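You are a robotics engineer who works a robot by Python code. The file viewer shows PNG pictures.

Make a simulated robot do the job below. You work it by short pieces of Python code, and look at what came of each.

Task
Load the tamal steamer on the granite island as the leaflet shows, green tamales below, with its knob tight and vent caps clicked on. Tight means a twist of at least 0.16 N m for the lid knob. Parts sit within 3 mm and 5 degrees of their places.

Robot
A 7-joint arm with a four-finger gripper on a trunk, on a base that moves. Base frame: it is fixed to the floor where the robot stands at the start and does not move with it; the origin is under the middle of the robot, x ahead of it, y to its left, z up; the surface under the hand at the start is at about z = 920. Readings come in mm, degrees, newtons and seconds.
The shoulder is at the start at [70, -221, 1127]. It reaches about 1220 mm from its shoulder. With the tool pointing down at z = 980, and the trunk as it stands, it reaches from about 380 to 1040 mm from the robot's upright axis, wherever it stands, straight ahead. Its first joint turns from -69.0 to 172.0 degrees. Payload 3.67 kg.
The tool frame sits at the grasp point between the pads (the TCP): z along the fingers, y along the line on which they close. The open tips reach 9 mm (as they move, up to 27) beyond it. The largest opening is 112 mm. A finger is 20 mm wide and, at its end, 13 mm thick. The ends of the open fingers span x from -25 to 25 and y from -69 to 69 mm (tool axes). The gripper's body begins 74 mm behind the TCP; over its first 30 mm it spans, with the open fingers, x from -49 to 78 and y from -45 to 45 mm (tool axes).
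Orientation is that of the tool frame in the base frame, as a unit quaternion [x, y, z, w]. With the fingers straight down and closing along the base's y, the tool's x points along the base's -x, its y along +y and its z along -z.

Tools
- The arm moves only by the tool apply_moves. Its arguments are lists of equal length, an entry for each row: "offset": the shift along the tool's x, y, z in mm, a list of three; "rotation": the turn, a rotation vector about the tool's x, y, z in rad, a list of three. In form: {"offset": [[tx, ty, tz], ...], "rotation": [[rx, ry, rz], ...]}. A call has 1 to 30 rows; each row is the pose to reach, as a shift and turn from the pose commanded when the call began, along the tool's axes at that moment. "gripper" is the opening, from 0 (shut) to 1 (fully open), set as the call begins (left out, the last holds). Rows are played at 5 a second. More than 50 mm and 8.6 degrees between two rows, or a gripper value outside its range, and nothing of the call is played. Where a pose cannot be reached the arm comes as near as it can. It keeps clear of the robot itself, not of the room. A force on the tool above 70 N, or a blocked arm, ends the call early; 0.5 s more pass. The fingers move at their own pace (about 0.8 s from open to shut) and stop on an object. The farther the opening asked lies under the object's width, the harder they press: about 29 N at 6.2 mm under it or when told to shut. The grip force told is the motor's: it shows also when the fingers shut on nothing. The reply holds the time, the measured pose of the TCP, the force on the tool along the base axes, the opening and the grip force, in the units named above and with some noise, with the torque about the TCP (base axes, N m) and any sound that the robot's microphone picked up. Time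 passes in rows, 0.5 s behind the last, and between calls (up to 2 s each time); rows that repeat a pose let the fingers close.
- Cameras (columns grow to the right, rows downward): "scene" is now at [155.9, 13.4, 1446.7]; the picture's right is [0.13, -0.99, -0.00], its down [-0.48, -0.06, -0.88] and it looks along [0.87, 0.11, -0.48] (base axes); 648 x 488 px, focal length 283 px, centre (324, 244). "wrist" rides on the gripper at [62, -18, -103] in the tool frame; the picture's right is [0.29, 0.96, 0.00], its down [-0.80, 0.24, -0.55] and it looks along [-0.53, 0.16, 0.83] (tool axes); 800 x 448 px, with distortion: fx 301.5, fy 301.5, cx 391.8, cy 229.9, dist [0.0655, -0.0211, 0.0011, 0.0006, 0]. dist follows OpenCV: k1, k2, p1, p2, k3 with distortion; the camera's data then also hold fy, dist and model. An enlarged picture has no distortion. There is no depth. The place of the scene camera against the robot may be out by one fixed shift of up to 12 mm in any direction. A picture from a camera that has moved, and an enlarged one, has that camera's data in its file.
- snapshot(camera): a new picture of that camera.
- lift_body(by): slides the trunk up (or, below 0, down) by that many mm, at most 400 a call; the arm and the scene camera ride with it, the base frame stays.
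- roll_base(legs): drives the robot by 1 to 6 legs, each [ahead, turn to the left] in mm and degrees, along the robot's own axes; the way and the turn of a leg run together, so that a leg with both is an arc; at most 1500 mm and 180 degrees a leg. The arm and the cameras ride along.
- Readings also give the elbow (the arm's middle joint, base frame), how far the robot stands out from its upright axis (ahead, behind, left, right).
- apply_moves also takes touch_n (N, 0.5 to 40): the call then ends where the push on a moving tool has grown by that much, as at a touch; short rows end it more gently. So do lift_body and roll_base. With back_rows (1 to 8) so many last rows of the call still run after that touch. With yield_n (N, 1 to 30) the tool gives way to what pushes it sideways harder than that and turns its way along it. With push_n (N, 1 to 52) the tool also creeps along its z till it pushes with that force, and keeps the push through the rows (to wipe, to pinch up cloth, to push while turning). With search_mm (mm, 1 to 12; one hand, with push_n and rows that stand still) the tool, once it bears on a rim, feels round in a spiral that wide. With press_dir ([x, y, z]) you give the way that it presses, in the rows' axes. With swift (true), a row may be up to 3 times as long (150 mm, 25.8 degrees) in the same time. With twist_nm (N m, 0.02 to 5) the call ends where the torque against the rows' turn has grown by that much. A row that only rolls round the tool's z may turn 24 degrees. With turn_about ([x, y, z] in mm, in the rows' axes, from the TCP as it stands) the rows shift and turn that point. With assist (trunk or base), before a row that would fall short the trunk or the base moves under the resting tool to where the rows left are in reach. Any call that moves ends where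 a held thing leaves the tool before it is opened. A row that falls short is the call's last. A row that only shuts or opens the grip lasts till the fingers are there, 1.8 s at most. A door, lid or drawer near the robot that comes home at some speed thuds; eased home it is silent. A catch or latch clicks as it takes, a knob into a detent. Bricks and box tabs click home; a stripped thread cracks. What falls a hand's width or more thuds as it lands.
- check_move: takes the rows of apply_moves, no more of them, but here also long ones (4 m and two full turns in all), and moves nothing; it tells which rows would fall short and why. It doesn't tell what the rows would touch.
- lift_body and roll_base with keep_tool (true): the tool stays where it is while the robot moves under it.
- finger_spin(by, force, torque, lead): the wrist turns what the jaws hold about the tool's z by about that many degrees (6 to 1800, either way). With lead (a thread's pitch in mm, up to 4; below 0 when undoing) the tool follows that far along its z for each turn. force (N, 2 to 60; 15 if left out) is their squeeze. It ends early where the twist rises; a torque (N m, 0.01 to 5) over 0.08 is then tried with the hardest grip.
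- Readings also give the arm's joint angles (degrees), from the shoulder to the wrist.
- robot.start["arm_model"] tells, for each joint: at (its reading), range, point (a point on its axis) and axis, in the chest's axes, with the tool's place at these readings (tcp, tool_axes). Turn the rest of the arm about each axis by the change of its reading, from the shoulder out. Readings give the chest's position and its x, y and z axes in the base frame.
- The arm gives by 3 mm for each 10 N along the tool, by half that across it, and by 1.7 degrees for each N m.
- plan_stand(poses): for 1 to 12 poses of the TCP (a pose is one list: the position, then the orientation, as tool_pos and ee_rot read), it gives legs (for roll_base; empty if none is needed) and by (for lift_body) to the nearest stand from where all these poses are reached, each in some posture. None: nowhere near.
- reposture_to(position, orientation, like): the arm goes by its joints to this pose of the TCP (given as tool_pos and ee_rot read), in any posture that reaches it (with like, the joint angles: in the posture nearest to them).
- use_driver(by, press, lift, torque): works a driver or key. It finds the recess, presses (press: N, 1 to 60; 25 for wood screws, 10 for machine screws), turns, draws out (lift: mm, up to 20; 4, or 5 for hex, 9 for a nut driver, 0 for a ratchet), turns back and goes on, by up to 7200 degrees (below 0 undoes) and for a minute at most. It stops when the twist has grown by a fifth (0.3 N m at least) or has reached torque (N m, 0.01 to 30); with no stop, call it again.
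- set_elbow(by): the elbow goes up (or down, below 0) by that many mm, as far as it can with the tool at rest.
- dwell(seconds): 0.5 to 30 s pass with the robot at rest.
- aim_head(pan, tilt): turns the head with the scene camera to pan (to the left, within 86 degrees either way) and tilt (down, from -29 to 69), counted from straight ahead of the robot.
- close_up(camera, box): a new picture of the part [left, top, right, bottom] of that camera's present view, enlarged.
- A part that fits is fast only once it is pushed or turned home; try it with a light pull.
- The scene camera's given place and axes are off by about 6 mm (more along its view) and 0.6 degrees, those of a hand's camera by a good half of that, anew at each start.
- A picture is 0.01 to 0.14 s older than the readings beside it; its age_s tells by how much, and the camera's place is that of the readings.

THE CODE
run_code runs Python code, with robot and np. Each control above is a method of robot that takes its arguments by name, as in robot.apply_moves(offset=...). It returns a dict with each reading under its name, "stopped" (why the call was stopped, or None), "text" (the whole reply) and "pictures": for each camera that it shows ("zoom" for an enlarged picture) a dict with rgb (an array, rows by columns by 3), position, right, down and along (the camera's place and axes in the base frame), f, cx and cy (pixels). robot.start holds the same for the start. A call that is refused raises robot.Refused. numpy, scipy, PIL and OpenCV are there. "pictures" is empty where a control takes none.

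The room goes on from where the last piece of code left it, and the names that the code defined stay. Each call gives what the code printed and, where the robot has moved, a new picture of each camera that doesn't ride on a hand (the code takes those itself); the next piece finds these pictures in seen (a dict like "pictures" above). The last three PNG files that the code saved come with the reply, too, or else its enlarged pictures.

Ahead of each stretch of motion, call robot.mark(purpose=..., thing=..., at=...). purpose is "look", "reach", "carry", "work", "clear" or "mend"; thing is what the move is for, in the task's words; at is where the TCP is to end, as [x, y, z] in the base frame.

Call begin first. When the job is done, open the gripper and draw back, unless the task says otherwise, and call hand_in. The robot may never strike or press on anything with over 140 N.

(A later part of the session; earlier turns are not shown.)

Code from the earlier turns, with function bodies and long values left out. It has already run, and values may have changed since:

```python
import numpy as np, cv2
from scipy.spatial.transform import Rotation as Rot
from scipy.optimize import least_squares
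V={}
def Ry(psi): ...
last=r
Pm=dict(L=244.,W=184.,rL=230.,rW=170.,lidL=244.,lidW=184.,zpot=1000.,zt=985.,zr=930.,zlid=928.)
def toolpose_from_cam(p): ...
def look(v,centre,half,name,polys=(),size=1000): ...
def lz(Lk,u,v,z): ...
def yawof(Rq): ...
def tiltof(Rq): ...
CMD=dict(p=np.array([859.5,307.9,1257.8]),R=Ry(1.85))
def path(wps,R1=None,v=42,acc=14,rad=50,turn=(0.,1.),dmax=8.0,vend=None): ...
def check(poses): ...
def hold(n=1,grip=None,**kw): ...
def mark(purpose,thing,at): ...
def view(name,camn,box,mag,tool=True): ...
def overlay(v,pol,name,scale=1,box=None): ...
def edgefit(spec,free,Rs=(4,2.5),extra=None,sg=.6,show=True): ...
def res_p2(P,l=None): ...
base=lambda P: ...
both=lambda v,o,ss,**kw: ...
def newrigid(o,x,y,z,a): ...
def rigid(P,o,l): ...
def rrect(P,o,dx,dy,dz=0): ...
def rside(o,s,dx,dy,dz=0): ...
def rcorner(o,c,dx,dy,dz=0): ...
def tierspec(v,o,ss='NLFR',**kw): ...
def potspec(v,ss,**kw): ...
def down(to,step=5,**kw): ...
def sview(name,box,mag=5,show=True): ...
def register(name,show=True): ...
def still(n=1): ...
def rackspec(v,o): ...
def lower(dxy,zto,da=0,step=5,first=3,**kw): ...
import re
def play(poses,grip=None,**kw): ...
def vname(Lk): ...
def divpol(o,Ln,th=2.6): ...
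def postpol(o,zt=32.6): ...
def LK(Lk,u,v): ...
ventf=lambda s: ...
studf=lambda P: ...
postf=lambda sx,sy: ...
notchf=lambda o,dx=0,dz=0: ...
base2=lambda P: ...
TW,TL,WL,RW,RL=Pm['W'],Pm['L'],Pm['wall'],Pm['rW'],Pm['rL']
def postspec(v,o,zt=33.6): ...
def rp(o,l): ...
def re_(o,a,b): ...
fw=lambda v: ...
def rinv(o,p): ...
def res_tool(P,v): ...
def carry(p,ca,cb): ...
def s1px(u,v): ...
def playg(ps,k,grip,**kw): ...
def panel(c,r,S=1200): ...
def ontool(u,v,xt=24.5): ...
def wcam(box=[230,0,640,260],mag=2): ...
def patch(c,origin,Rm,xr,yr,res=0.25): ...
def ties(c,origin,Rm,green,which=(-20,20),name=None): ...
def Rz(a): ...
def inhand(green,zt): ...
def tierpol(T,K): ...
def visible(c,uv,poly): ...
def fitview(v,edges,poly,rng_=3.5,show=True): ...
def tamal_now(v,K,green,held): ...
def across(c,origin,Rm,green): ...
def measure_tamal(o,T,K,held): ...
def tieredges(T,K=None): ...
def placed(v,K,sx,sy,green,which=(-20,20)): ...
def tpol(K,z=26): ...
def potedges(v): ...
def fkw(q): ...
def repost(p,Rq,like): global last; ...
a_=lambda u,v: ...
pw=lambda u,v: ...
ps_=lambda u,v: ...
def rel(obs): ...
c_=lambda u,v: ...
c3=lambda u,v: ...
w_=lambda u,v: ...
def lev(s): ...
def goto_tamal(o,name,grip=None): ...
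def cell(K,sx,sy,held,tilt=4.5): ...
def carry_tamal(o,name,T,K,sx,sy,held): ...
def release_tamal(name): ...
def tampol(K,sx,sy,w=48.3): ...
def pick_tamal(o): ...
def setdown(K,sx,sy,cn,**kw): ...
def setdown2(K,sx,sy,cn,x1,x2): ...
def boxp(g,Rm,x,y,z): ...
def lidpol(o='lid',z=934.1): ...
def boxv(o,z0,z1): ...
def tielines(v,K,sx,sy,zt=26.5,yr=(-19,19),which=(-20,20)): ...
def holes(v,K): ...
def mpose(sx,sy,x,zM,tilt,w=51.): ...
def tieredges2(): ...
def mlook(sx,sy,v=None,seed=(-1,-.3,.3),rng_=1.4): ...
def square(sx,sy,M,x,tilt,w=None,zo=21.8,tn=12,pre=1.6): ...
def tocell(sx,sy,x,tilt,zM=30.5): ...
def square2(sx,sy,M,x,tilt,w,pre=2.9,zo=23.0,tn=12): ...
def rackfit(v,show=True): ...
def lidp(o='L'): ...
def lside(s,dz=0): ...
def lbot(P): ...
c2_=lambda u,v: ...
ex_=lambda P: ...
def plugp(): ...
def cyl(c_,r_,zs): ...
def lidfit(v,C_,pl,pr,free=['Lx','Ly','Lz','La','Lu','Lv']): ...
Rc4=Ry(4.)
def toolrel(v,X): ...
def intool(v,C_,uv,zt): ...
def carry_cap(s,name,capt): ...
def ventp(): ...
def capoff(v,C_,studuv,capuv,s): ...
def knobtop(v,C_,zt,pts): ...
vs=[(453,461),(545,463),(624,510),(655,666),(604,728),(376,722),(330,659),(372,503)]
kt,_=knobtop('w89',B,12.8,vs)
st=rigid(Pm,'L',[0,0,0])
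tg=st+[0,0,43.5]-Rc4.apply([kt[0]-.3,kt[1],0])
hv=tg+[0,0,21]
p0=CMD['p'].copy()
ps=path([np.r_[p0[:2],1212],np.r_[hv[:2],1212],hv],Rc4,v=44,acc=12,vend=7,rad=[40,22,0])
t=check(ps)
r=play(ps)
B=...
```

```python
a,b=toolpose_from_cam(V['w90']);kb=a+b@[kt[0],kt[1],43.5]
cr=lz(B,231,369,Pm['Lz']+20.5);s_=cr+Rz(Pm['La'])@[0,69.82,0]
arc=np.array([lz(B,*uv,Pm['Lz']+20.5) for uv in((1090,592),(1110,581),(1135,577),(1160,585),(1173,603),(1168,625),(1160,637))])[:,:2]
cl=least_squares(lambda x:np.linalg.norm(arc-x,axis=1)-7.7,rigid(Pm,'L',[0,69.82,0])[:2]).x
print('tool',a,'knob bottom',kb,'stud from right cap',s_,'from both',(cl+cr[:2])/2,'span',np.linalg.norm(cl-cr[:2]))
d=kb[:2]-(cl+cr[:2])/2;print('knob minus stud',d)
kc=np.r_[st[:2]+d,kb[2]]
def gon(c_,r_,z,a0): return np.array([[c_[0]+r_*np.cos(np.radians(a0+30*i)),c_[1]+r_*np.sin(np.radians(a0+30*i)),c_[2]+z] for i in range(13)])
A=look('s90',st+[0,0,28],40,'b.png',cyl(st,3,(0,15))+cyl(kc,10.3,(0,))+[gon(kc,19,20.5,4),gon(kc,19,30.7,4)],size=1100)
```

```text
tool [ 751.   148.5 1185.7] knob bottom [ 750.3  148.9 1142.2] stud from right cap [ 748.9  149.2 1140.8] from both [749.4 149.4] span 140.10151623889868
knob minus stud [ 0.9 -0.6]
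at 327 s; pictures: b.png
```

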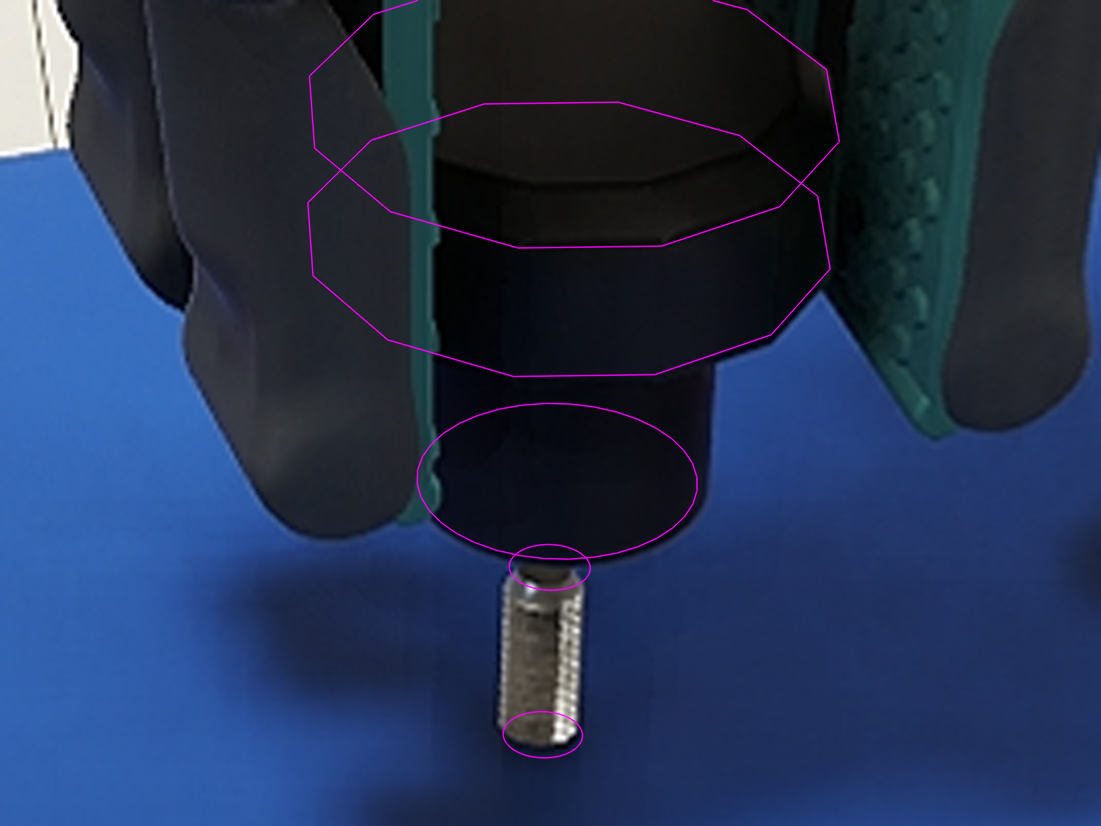

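```python
r=lower([-0.7,0.9],1163.0,first=3.5,step=3.5,touch_n=6)
sview('s91',[240,140,440,335],5.9);A=look('s91',st+[0,0,22],40,'b.png',cyl(st,3,(0,))+cyl(st,11,(0,5,10)),size=1100)
```

```text
t=329.4 n=7 pos [ 748.4  149.9 1168.3] err [ 0.8 -0.   5.3] yaw 4.01 tilt [-0.12, 0.23] F [-1.9, -0.2, 0.2] T [0.02, 0.05, -0.03] w 36.0 g 27.8 q [151.6, 42.7, 49.6, 122.0, -50.0, -77.3, 56.5] stopped stopped in row 7: the force on the tool changed by as much as was asked; the commanded pose now lies on the row's line, as far along as the tool got ["joints allow a turn about the tool's z of: [140.0, -240.0]", "stopped in row 7: the force on the tool changed by as much as was asked; the commanded pose now lies on the row's line, as far along as the tool got"]
s91 n 124 reported [-0.2 -0.5  3.3] moved [-0.24, -0.37, 3.56] med res 0.09
at 329 s; pictures: scene, b.png
```

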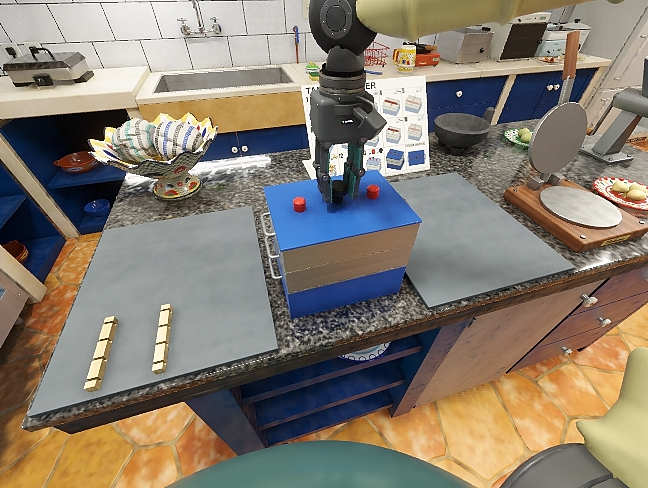

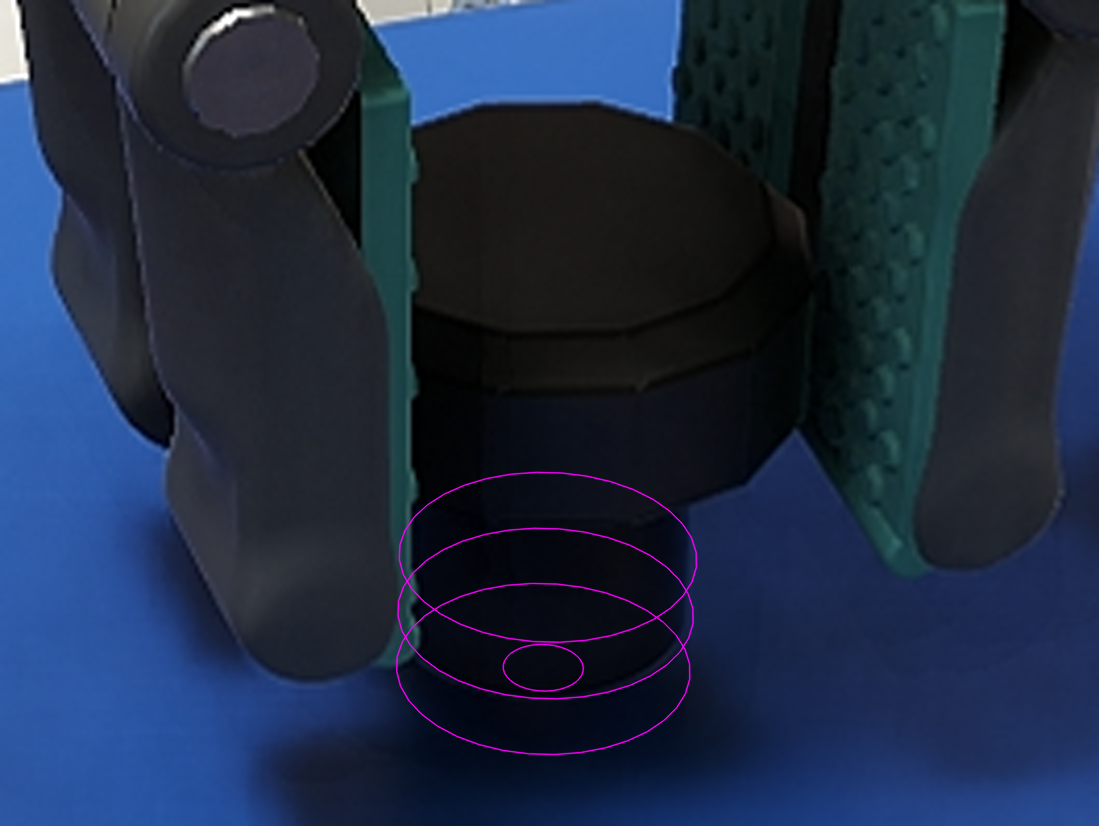

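```python
mark('work','lid knob',[748,149.3,1164])
r=play([(CMD['p']+[-0.3,-0.2,-1.6],CMD['R'])])
def spin(by,**kw):
    global last
    r=robot.finger_spin(by=by,**kw);last=r;CMD['p']=np.array(r['tool_pos'],float);CMD['R']=Ry(yawof(Rot.from_quat(r['ee_rot'])));print(r['text']);return r
r=spin(360,force=18,torque=0.25,lead=1.0)
sview('s92',[240,140,440,335],5.9);A=look('s92',st+[0,0,22],40,'b.png',cyl(st,3,(0,))+cyl(st,11,(0,5,10)),size=1100)
view('w92','wrist',[190,20,600,260],3);B=overlay('w92',[],'a.png')
```

```text
t=329.8 n=1 pos [ 748.3  149.9 1168.3] err [1.  0.2 1.6] yaw 4.01 tilt [-0.01, 0.23] F [2.9, -0.1, 5.1] T [0.07, 0.08, 0.01] w 36.0 g 28.7 q [151.7, 42.8, 49.6, 122.1, -50.0, -77.2, 56.5] stopped None ["joints allow a turn about the tool's z of: [140.0, -240.0]"]
time_s: 388.9
tool_pos: [749.0, 153.6, 1166.9]
ee_rot: [0.929, 0.37, 0.0, -0.004]
force: [0.2, 0.3, 0.2]
mean force: [0.02, -0.17, 0.45]
torque: [0.0, -0.01, 0.0]
width: 53.1
grasp_force: 0.1
joint angles: [169.7, 20.6, 22.3, 121.9, -26.5, -58.8, 172.9]
elbow: [395.4, -89.9, 1607.1]
trunk travel left (down, up): [-579.0, 261.0]
robot x, y, heading: [192.3, 295.1, 2.2]
stands out: [620.0, 280.0, 300.0, 478.0]
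chest position: [191.5, 296.8, 1130.1]
chest axes: [[0.9995, 0.0313, -0.0001], [-0.0313, 0.9995, 0.0004], [0.0001, -0.0004, 1.0]]
head pan, tilt: [-14.1, 43.9]
fingers rolled: 360.0
strokes: 10
s92 n 121 reported [ 0.  -0.3  3.4] moved [-0.06, -0.22, 3.5] med res 0.10
at 389 s; pictures: scene, b.png, a.png
```

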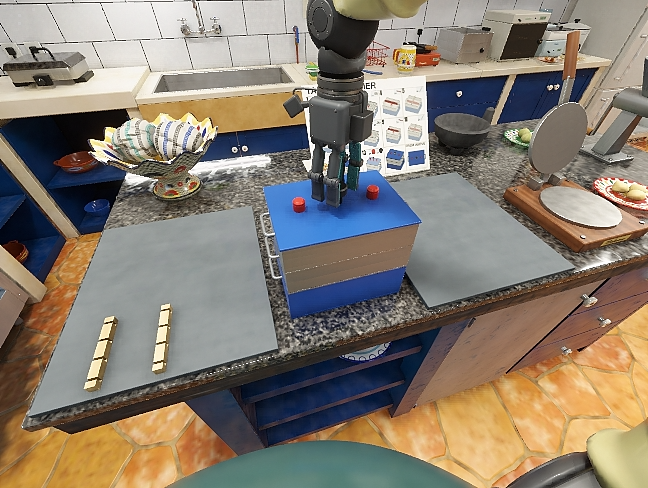

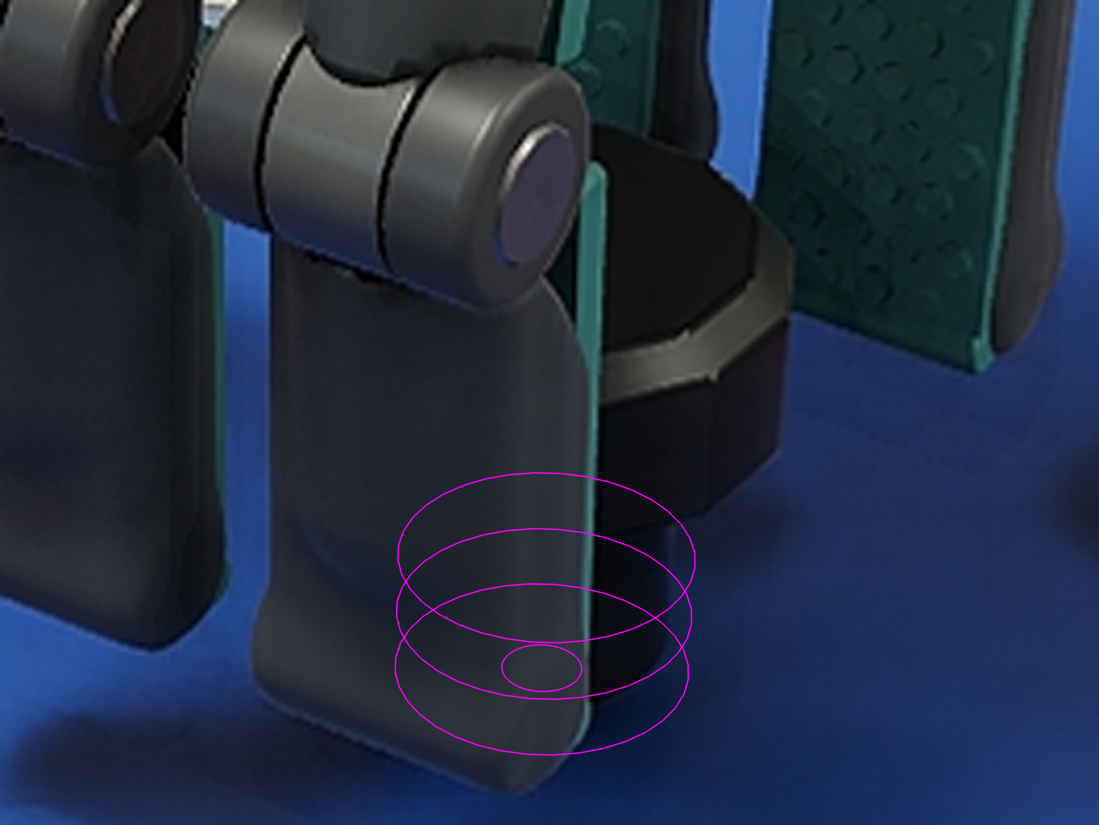

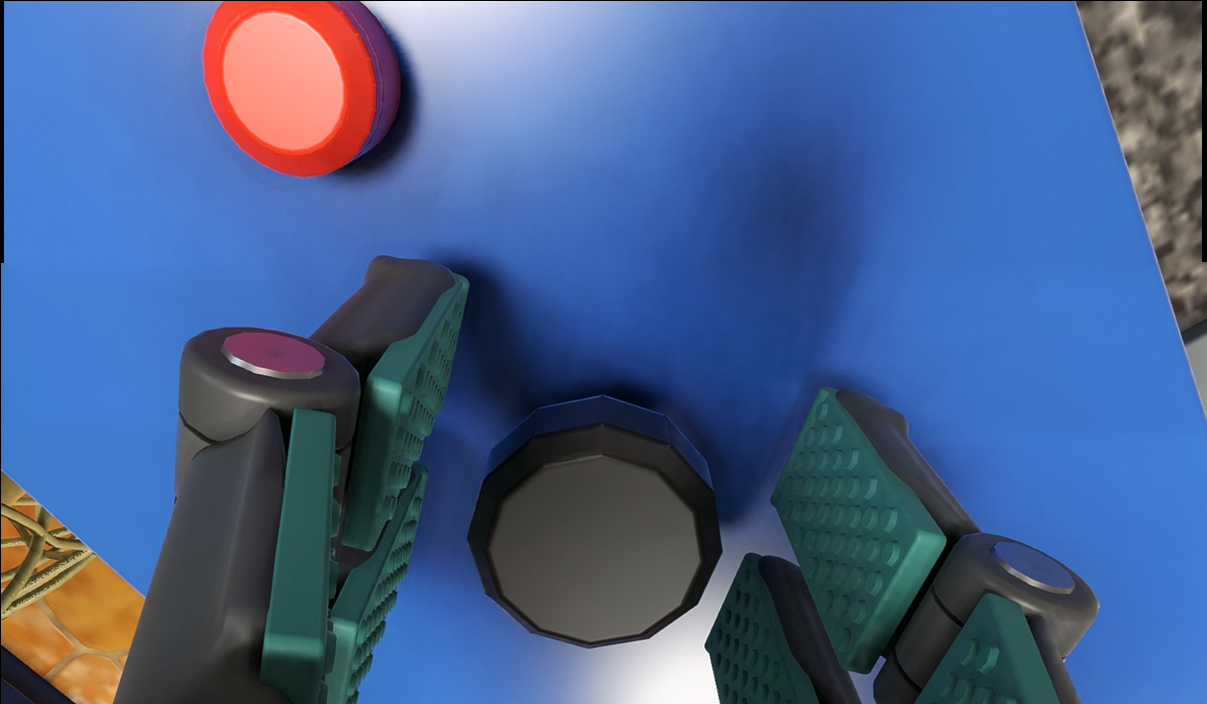

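```python
def lidfit2(v,free=['Lx','Ly','La'],Rs=(7,4,2.5)):
    spec=[(v,lside('F',-.3),dict(t=(.02,.3))),(v,lside('R',-.3),{}),(v,lside('L',-.3),dict(t=(.62,.98))),(v,lbot,dict(t=(.02,.98)))]
    edgefit(spec,free,Rs=Rs);print('lid in pot',np.round(rinv('P0',rigid(Pm,'L',[0,0,0])),2).tolist(),'turn',round(Pm['La']-Pm['P0a'],2))
lidfit2('s91');lidfit2('s92')
C4=look('s92',rigid(Pm,'P0',[-60,0,30]),175,'b.png',boxv('P0',0,-83.5)+[rrect(Pm,'T1',TW,TL),rrect(Pm,'T2',TW,TL,-52)]+lidp()[:1],size=1600)
vs=[(601,424),(665,443),(709,489),(722,551),(703,600),(648,637),(589,647),(531,632),(485,592),(468,536),(484,483),(535,436)]
for zt in(12,13,14): print(zt,knobtop('w92',B,zt,vs)[0])
print(toolpose_from_cam(V['w92'])[0],last['tool_pos'],yawof(CMD['R']))
```

```text
Lx=748.27(0.12)  Ly=149.91(0.10)  La=4.45(0.07)
edges n/med/sd: 24/-0.0/0.1 24/0.1/0.4 24/-0.0/0.5 24/0.0/0.1
lid in pot [-0.47, 0.24, 116.78] turn 0.52
Lx=747.69(0.12)  Ly=151.17(0.10)  La=4.19(0.08)
edges n/med/sd: 24/0.0/0.1 24/0.2/0.4 24/0.0/0.4 24/0.0/0.2
lid in pot [-0.96, 1.54, 116.78] turn 0.25
12 [-3.   0.1 18.9]
13 [-3.6  0.3 19.1]
14 [-4.1  0.5 19.2]
[ 748.9  152.4 1166.2] [749.0, 153.6, 1166.9] -136.56804934240918
at 389 s; pictures: b.png
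```

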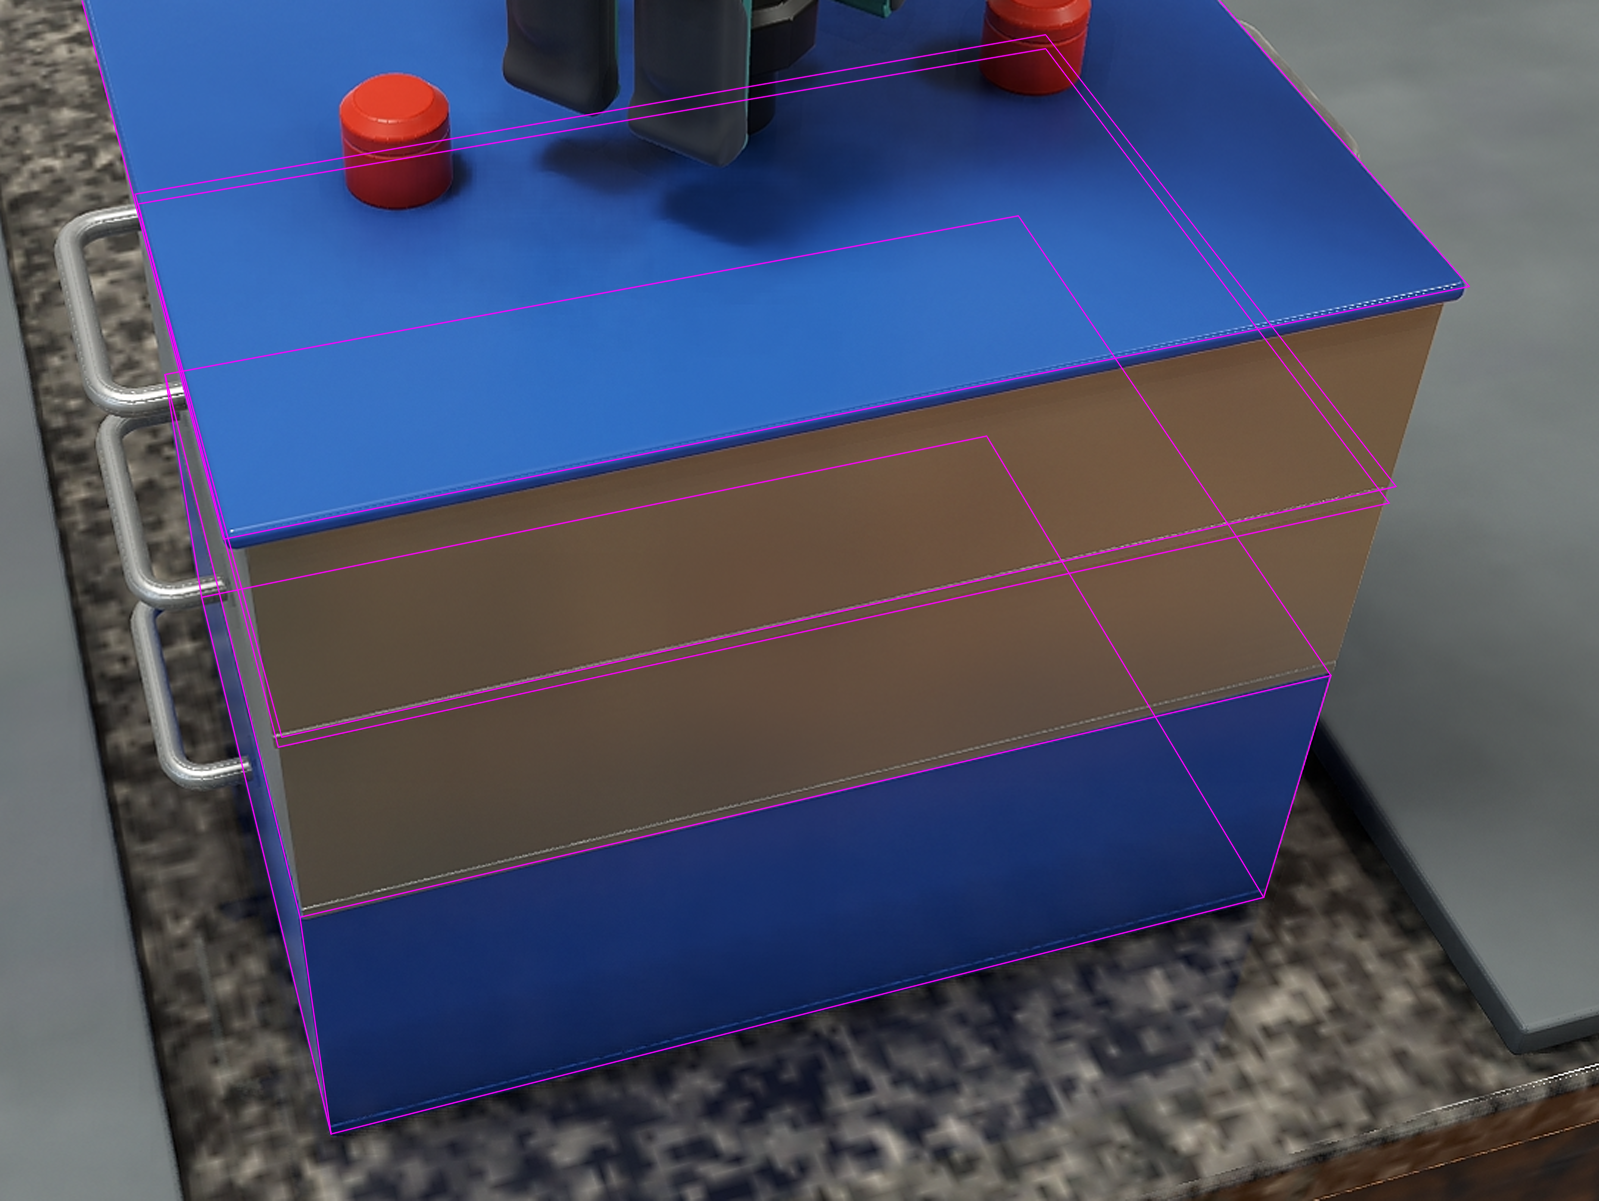

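```python
q=np.array([intool('w92',B,uv,12.5) for uv in vs])[:,:2];cq=knobtop('w92',B,12.5,vs)[0];an=np.degrees(np.arctan2(q[:,1]-cq[1],q[:,0]-cq[0]))
av=np.degrees(np.angle(np.exp(1j*np.radians(an*12)).mean()))/12;psi=yawof(CMD['R']);print('vertex in tool',av,'V seat at psi',(psi-av)%30)
PSI=[psi]
def turnrows(p1,psi1,step=23.,lead_in=True,first=0):
    p0=CMD['p'].copy();a0=PSI[0];D=psi1-a0;ramp=[.35,.7] if abs(D)>4*step else [];n=int(np.ceil(abs(D)/step-2*sum(ramp)-1e-6))
    w=np.array(ramp+[1.]*n+ramp[::-1]);s=np.cumsum(w)/w.sum()
    return [(p0,CMD['R'])]*first+[(p0+(np.array(p1)-p0)*x,Ry(a0+D*x),D*x) for x in s]
def playturn(rows,grip=None,**kw):
    global last
    p0,Rc=CMD['p'],CMD['R'];a0=PSI[0]
    off=[[float(a) for a in Rc.inv().apply(r_[0]-p0)] for r_ in rows];rot=[[0.,0.,float(-np.radians(r_[2])) if len(r_)>2 else 0.] for r_ in rows]
    t=robot.check_move(offset=off,rotation=rot)['text'];assert t.startswith('every'),t
    if grip is not None: kw['gripper']=grip/112.
    r=robot.apply_moves(offset=off,rotation=rot,**kw);last=r;ym=yawof(Rot.from_quat(r['ee_rot']))
    if r['stopped']:
        m=re.search(r'row (\d+)',r['stopped']);k=int(m.group(1))-1;near=a0+(rows[k][2] if len(rows[k])>2 else 0);PSI[0]=near+(ym-near+180)%360-180;CMD['p']=np.array(r['tool_pos'],float)
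    else: PSI[0]=a0+rows[-1][2];CMD['p']=np.array(rows[-1][0],float)
    CMD['R']=Ry(PSI[0])
    known=('time_s','tool_pos','ee_rot','force:','torque','width','grasp_force','joint angles','trunk travel','robot x','stands out','chest','head pan')
    print('t=%.1f n=%d'%(r['time_s'],len(rows)),r['tool_pos'],'psi %.1f meas %.1f'%(PSI[0],ym),'tilt',np.round(tiltof(Rot.from_quat(r['ee_rot'])),2).tolist(),'F',r['force'],'T',r['torque'],'w',r['width'],'g',r['grasp_force'],'q',r['joint angles'],[l for l in r['text'].split('\n') if not l.startswith(known)]);return r
ps0=150+(psi-av)%30+(30 if (psi-av)%30<15 else 0);print(ps0)
ax_=rigid(Pm,'L',[0,0,0]);rows=turnrows([ax_[0]-.5,ax_[1]-.3,1166.],ps0)
off=[[float(a) for a in CMD['R'].inv().apply(r_[0]-CMD['p'])] for r_ in rows];rot=[[0.,0.,float(-np.radians(r_[2]))] for r_ in rows]
print(len(rows),robot.check_move(offset=off,rotation=rot)['text'])
```

```text
vertex in tool -13.95648955559475 V seat at psi 27.38844021318556
177.38844021318556
16 every row is in reach
at 389 s; pictures: scene
```

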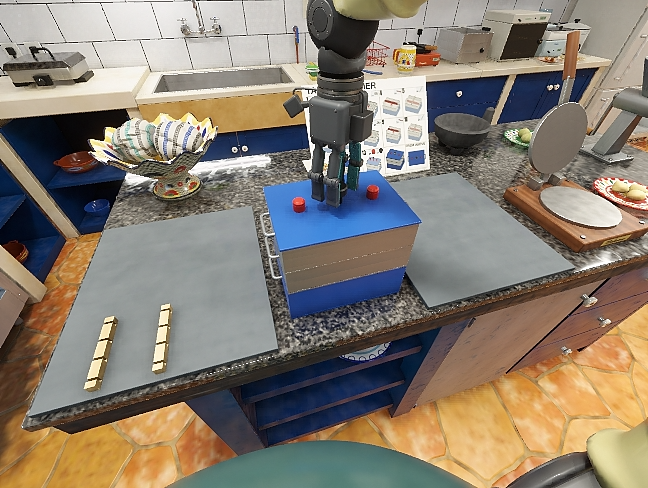

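```python
try: r=playturn(rows,grip=48)
except robot.Refused as e: print('refused',e)
def klook(n):
    view('w%d'%n,'wrist',[270,40,550,240],4);B=overlay('w%d'%n,[],'a.png')
    sview('s%d'%n,[240,140,440,335],5.9);lidfit2('s%d'%n,Rs=(5,3,2.5));st=rigid(Pm,'L',[0,0,0])
    A=look('s%d'%n,st+[0,0,20],36,'b.png',cyl(st,11,(0,))+[gon(st,19,30.7+3,PSI[0])],size=1000);return A,B
A,B=klook(93)
```

```text
t=392.6 n=16 [744.8, 150.0, 1166.8] psi 177.4 meas 177.4 tilt [-0.1, 0.46] F [0.0, -1.0, 0.4] T [0.02, 0.0, 0.02] w 48.3 g 0.0 q [127.7, 51.0, 78.9, 122.3, -60.1, -93.0, -105.6] ['elbow: [566.8, -296.5, 1344.6]', "joints allow a turn about the tool's z of: [310.0, -70.0]"]
s93 n 124 reported [-0.1 -0.3  2.3] moved [0.2, -0.75, 2.39] med res 0.08
Lx=747.70(0.12)  Ly=151.17(0.11)  La=4.18(0.08)
edges n/med/sd: 24/0.0/0.1 24/0.3/0.4 24/0.0/0.4 24/0.0/0.2
lid in pot [-0.95, 1.54, 116.78] turn 0.24
at 393 s; pictures: scene, a.png, b.png
```

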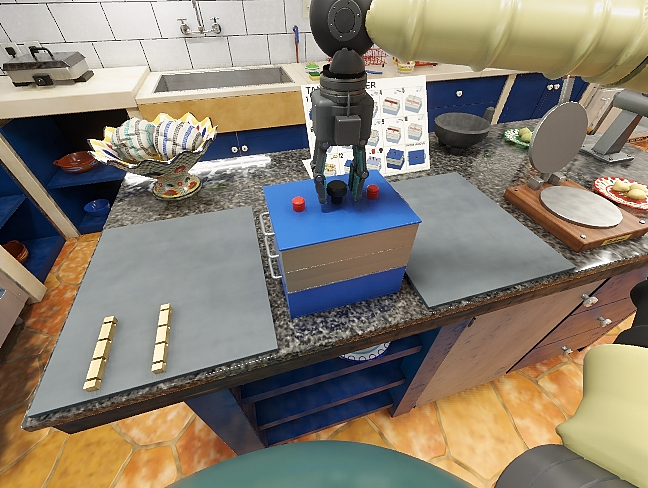

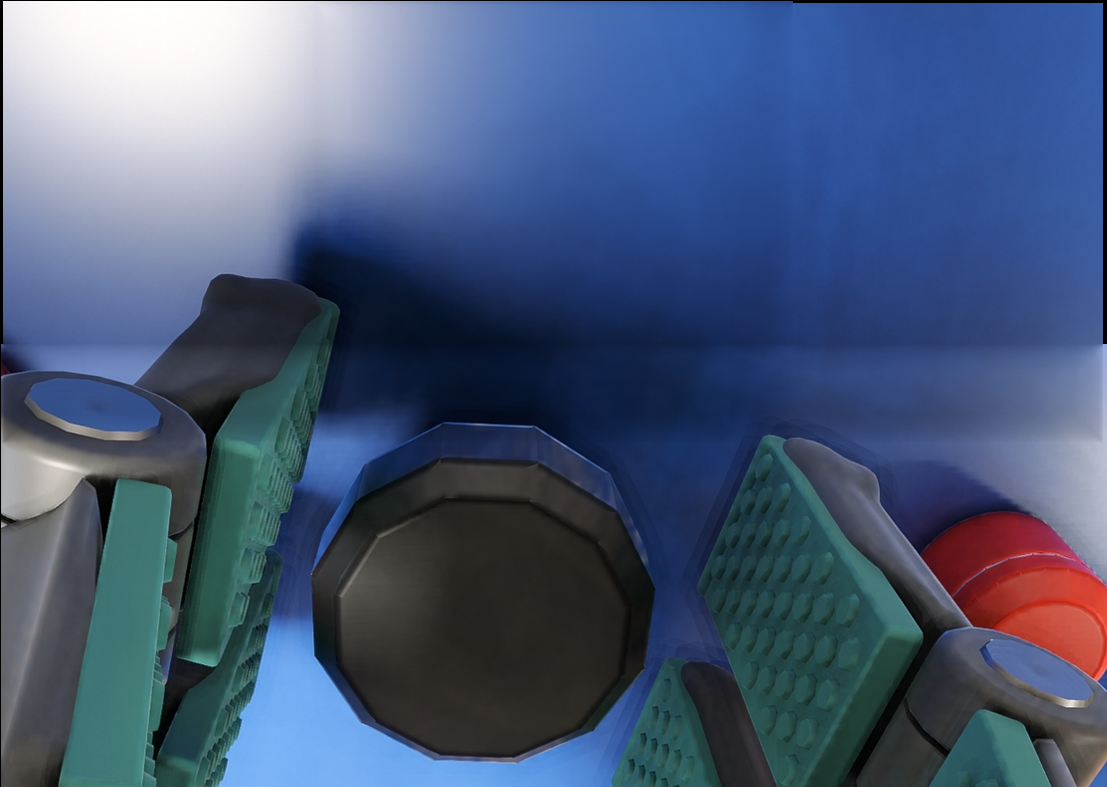

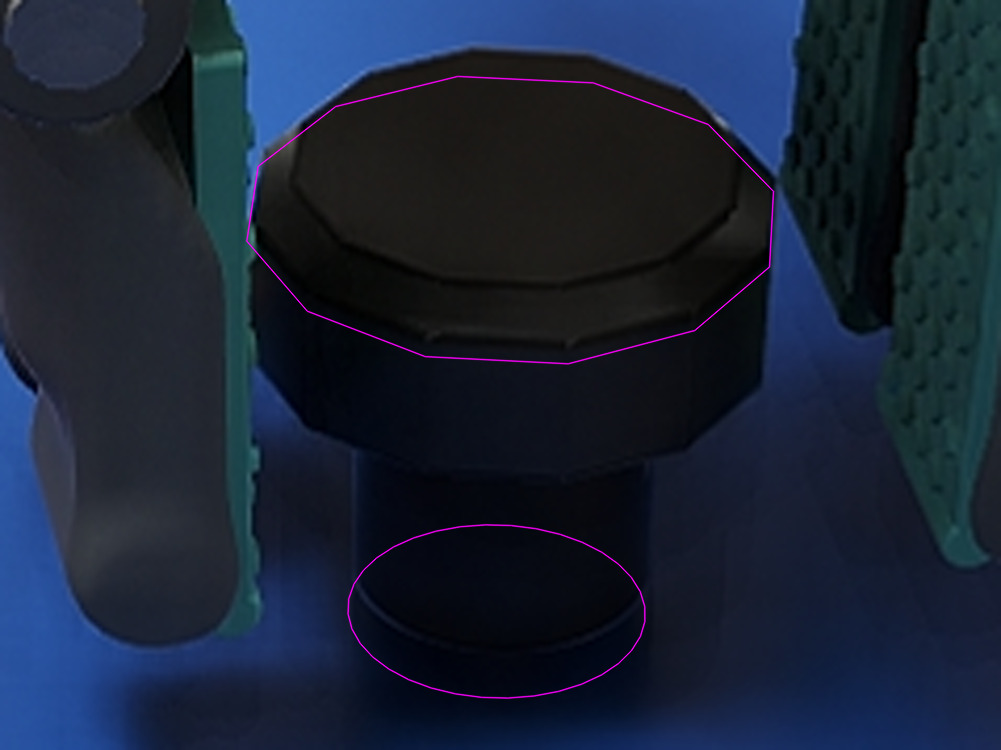

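```python
import inspect
vs=[(441,458),(534,461),(616,510),(654,590),(644,668),(592,734),(517,761),(434,758),(360,722),(315,655),(312,574),(357,503)]
for zt in (10.5,11.5,12.8,14):
    print(zt,knobtop('w93',B,zt,vs)[0])
print(last['text'])
A,B=klook(94)
```

```text
10.5 [ 1.4 -1.4 18.8]
11.5 [ 0.9 -1.3 19. ]
12.8 [ 0.2 -1.1 19.2]
14 [-0.4 -0.9 19.4]
time_s: 392.6
tool_pos: [744.8, 150.0, 1166.8]
ee_rot: [1.0, -0.023, -0.001, -0.004]
force: [0.0, -1.0, 0.4]
torque: [0.02, 0.0, 0.02]
width: 48.3
grasp_force: 0.0
joint angles: [127.7, 51.0, 78.9, 122.3, -60.1, -93.0, -105.6]
elbow: [566.8, -296.5, 1344.6]
joints allow a turn about the tool's z of: [310.0, -70.0]
trunk travel left (down, up): [-579.0, 261.0]
robot x, y, heading: [192.3, 295.1, 2.2]
stands out: [638.0, 280.0, 300.0, 687.0]
chest position: [192.0, 295.9, 1129.1]
chest axes: [[0.9995, 0.0313, 0.0], [-0.0313, 0.9995, 0.0004], [0.0, -0.0004, 1.0]]
head pan, tilt: [-14.1, 43.9]
s94 n 124 reported [-0.1 -0.3  2.3] moved [0.2, -0.75, 2.39] med res 0.08
Lx=747.70(0.12)  Ly=151.17(0.11)  La=4.18(0.08)
edges n/med/sd: 24/0.0/0.1 24/0.3/0.4 24/0.0/0.4 24/0.0/0.2
lid in pot [-0.95, 1.54, 116.78] turn 0.24
at 393 s; pictures: a.png, b.png
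```

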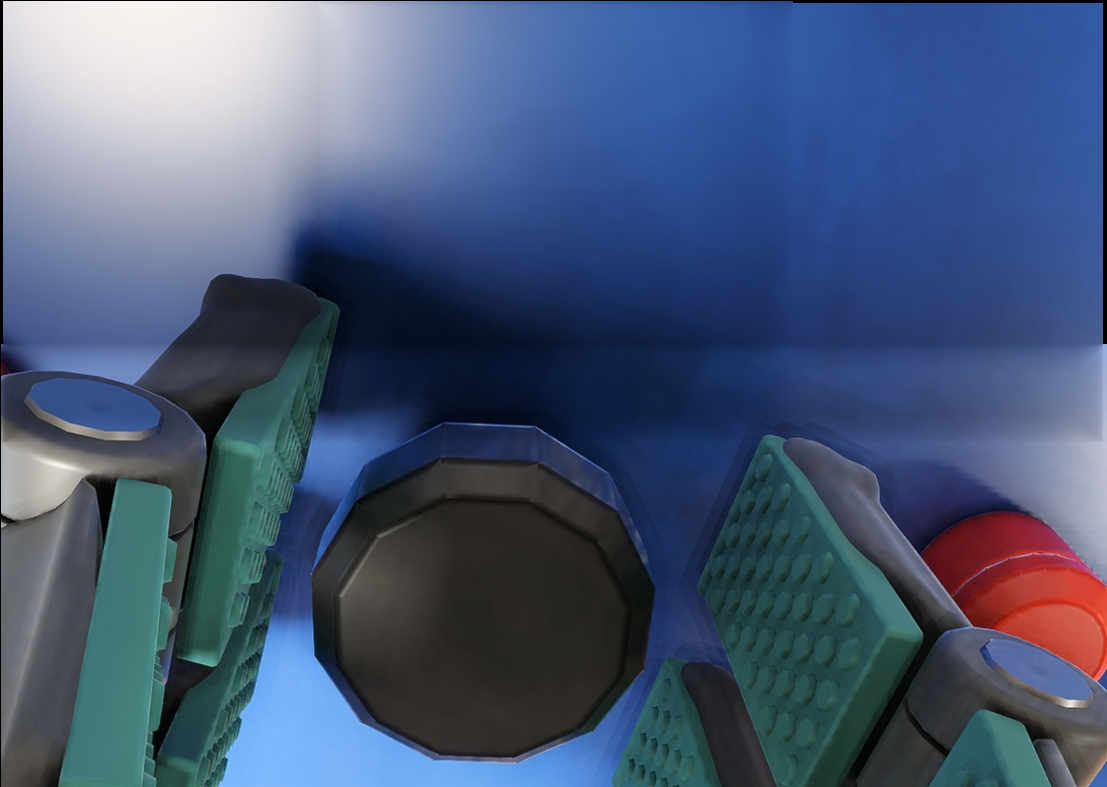

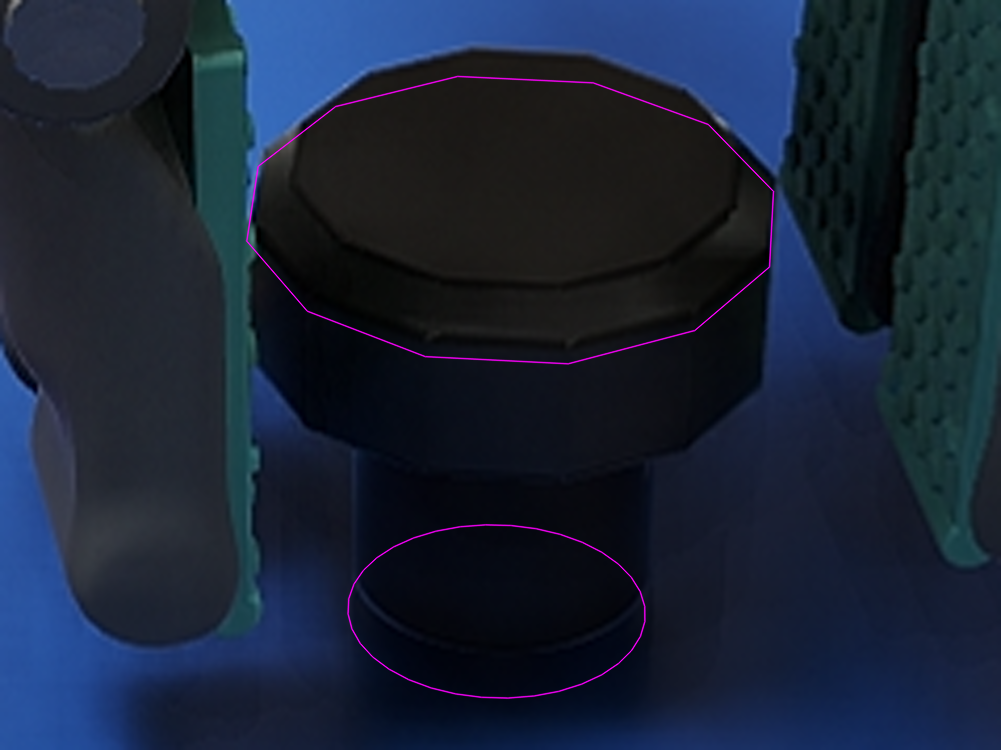

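```python
p1=CMD['p']+[0,0,-0.9]
mark('work','lid knob',p1)
r=playturn(turnrows(p1,PSI[0]-300,step=20,first=1),grip=33.9,twist_nm=0.2)
print(r['stopped'])
sview('s95',[240,140,440,335],5.9);lidfit2('s95',Rs=(5,3,2.5));st=rigid(Pm,'L',[0,0,0])
A=look('s95',st+[0,0,20],36,'b.png',cyl(st,11,(0,))+[gon(st,19,30.7+3,PSI[0])],size=1000)
view('w95','wrist',[270,40,550,240],4);B=overlay('w95',[],'a.png')
```

```text
t=397.0 n=18 [745.6, 149.5, 1163.6] psi -122.6 meas -123.0 tilt [-0.03, 0.77] F [-0.1, -0.4, 0.4] T [-0.01, -0.04, 0.03] w 36.7 g 7.7 q [168.0, 25.2, 25.4, 122.6, -31.4, -60.5, 163.8] ['elbow: [407.8, -125.5, 1592.2]', "joints allow a turn about the tool's z of: [10.0, -360.0]"]
None
s95 n 124 reported [0.  0.  4.1] moved [-0.03, 0.13, 4.1] med res 0.09
Lx=747.28(0.12)  Ly=150.83(0.11)  La=3.91(0.08)
edges n/med/sd: 24/0.0/0.1 24/0.2/0.5 23/0.1/0.6 24/0.1/0.2
lid in pot [-1.39, 1.23, 116.78] turn -0.03
at 397 s; pictures: scene, b.png, a.png
```

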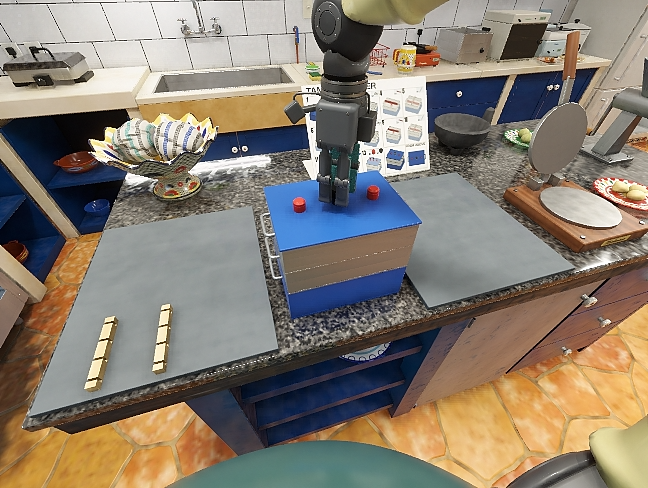

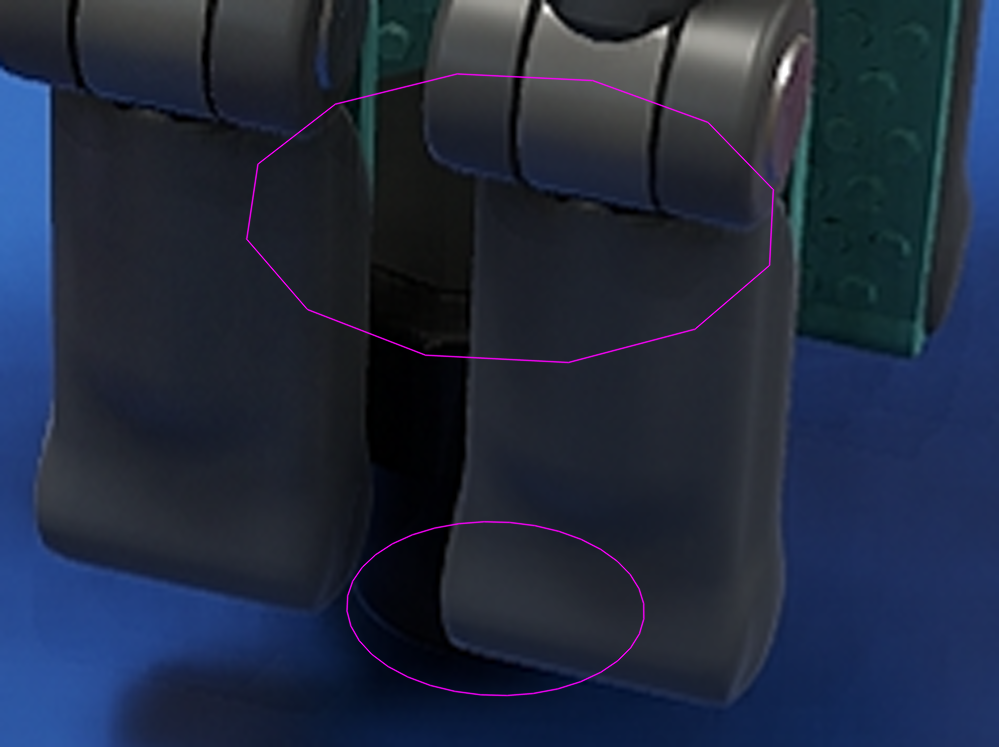

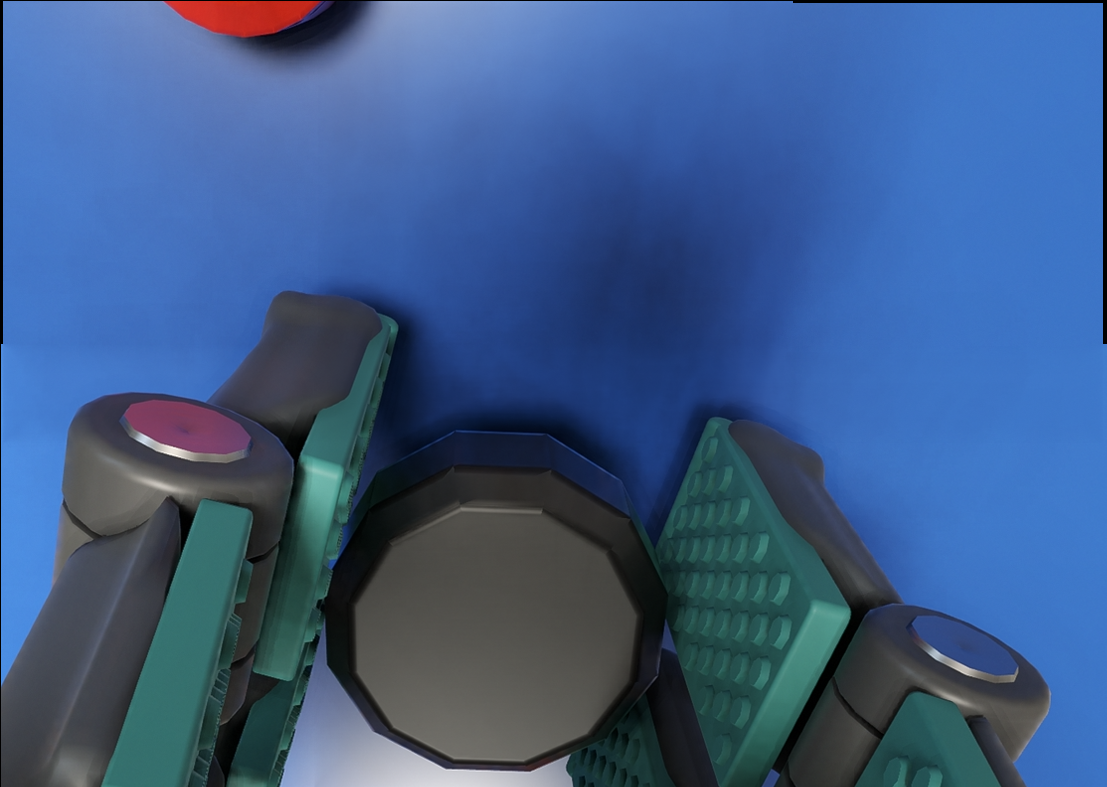

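```python
p1=CMD['p']+[0,0,0]
r=playturn(turnrows(p1,PSI[0]+360,step=23.5,first=1),grip=48)
print(r['stopped'])
A,B=klook(96)
```

```text
t=401.4 n=19 [746.4, 149.7, 1165.3] psi 237.4 meas -122.8 tilt [-0.13, 0.71] F [-1.1, -0.1, -1.1] T [-0.02, 0.04, 0.01] w 47.5 g 0.1 q [120.6, 51.7, 86.9, 122.5, -62.4, -96.8, -163.4] ['elbow: [582.8, -300.1, 1307.0]', "joints allow a turn about the tool's z of: [360.0, -10.0]"]
None
s96 n 123 reported [ 0.2 -0.7  4.8] moved [0.27, -0.46, 4.94] med res 0.09
Lx=747.12(0.12)  Ly=150.31(0.11)  La=3.93(0.08)
edges n/med/sd: 24/0.0/0.3 24/0.4/0.4 22/0.3/0.3 24/0.1/0.2
lid in pot [-1.58, 0.72, 116.78] turn -0.01
at 401 s; pictures: scene, a.png, b.png
```

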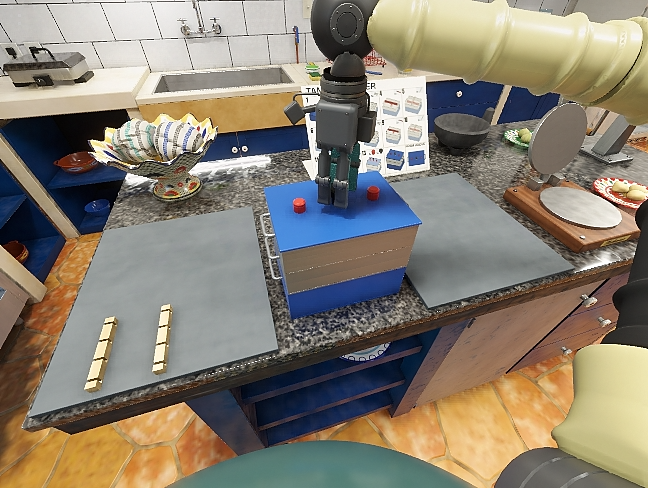

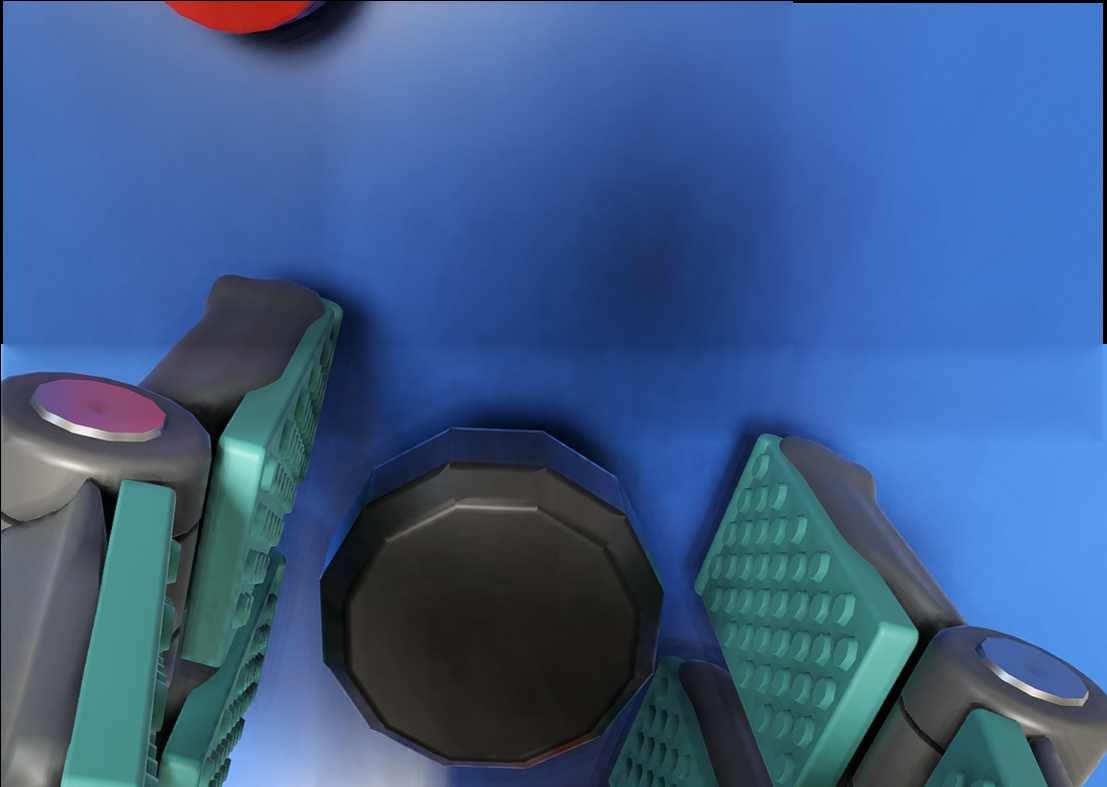

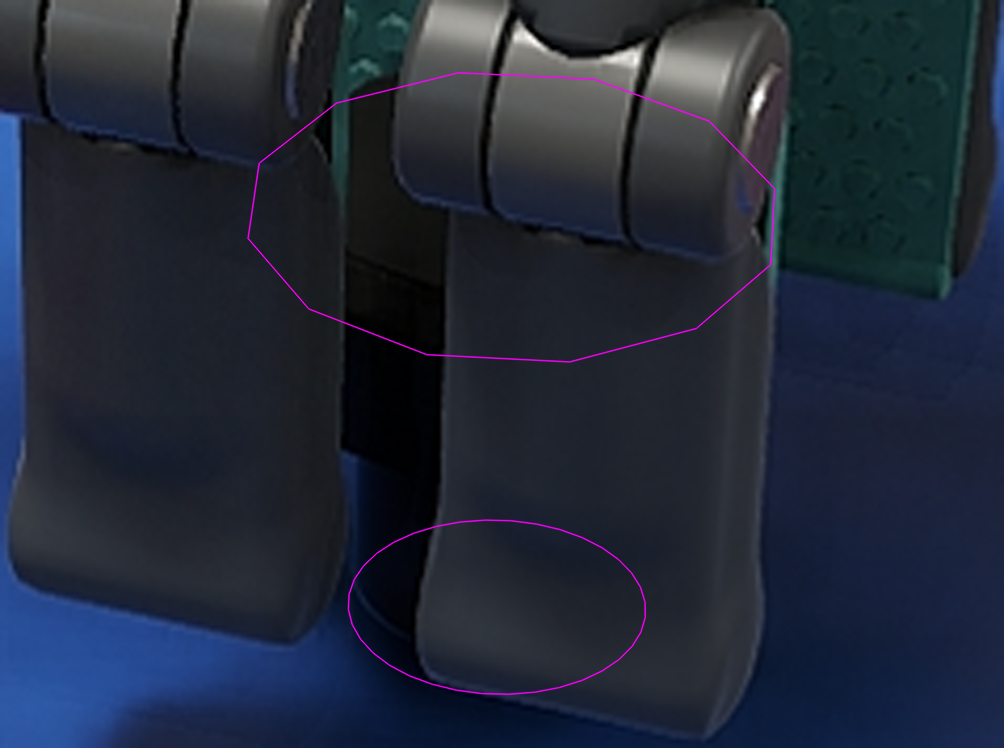

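```python
print(TW,TL)
pol=boxv('T2',-56,0)+boxv('T1',-56,0)+boxv('P0',-83,0)
A1=look('s96',rigid(Pm,'T1',[-TW/2,TL/2,0]),75,'a.png',pol,size=1100)
A2=look('s96',rigid(Pm,'T1',[-TW/2,TL/2,0]),75,'b.png',[],size=1100)
A3=look('s96',rigid(Pm,'T1',[-TW/2,-TL/2,0]),75,'c.png',[],size=1100)
```

```text
179.52678946941245 239.39791684919194
at 401 s; pictures: a.png, b.png, c.png
```

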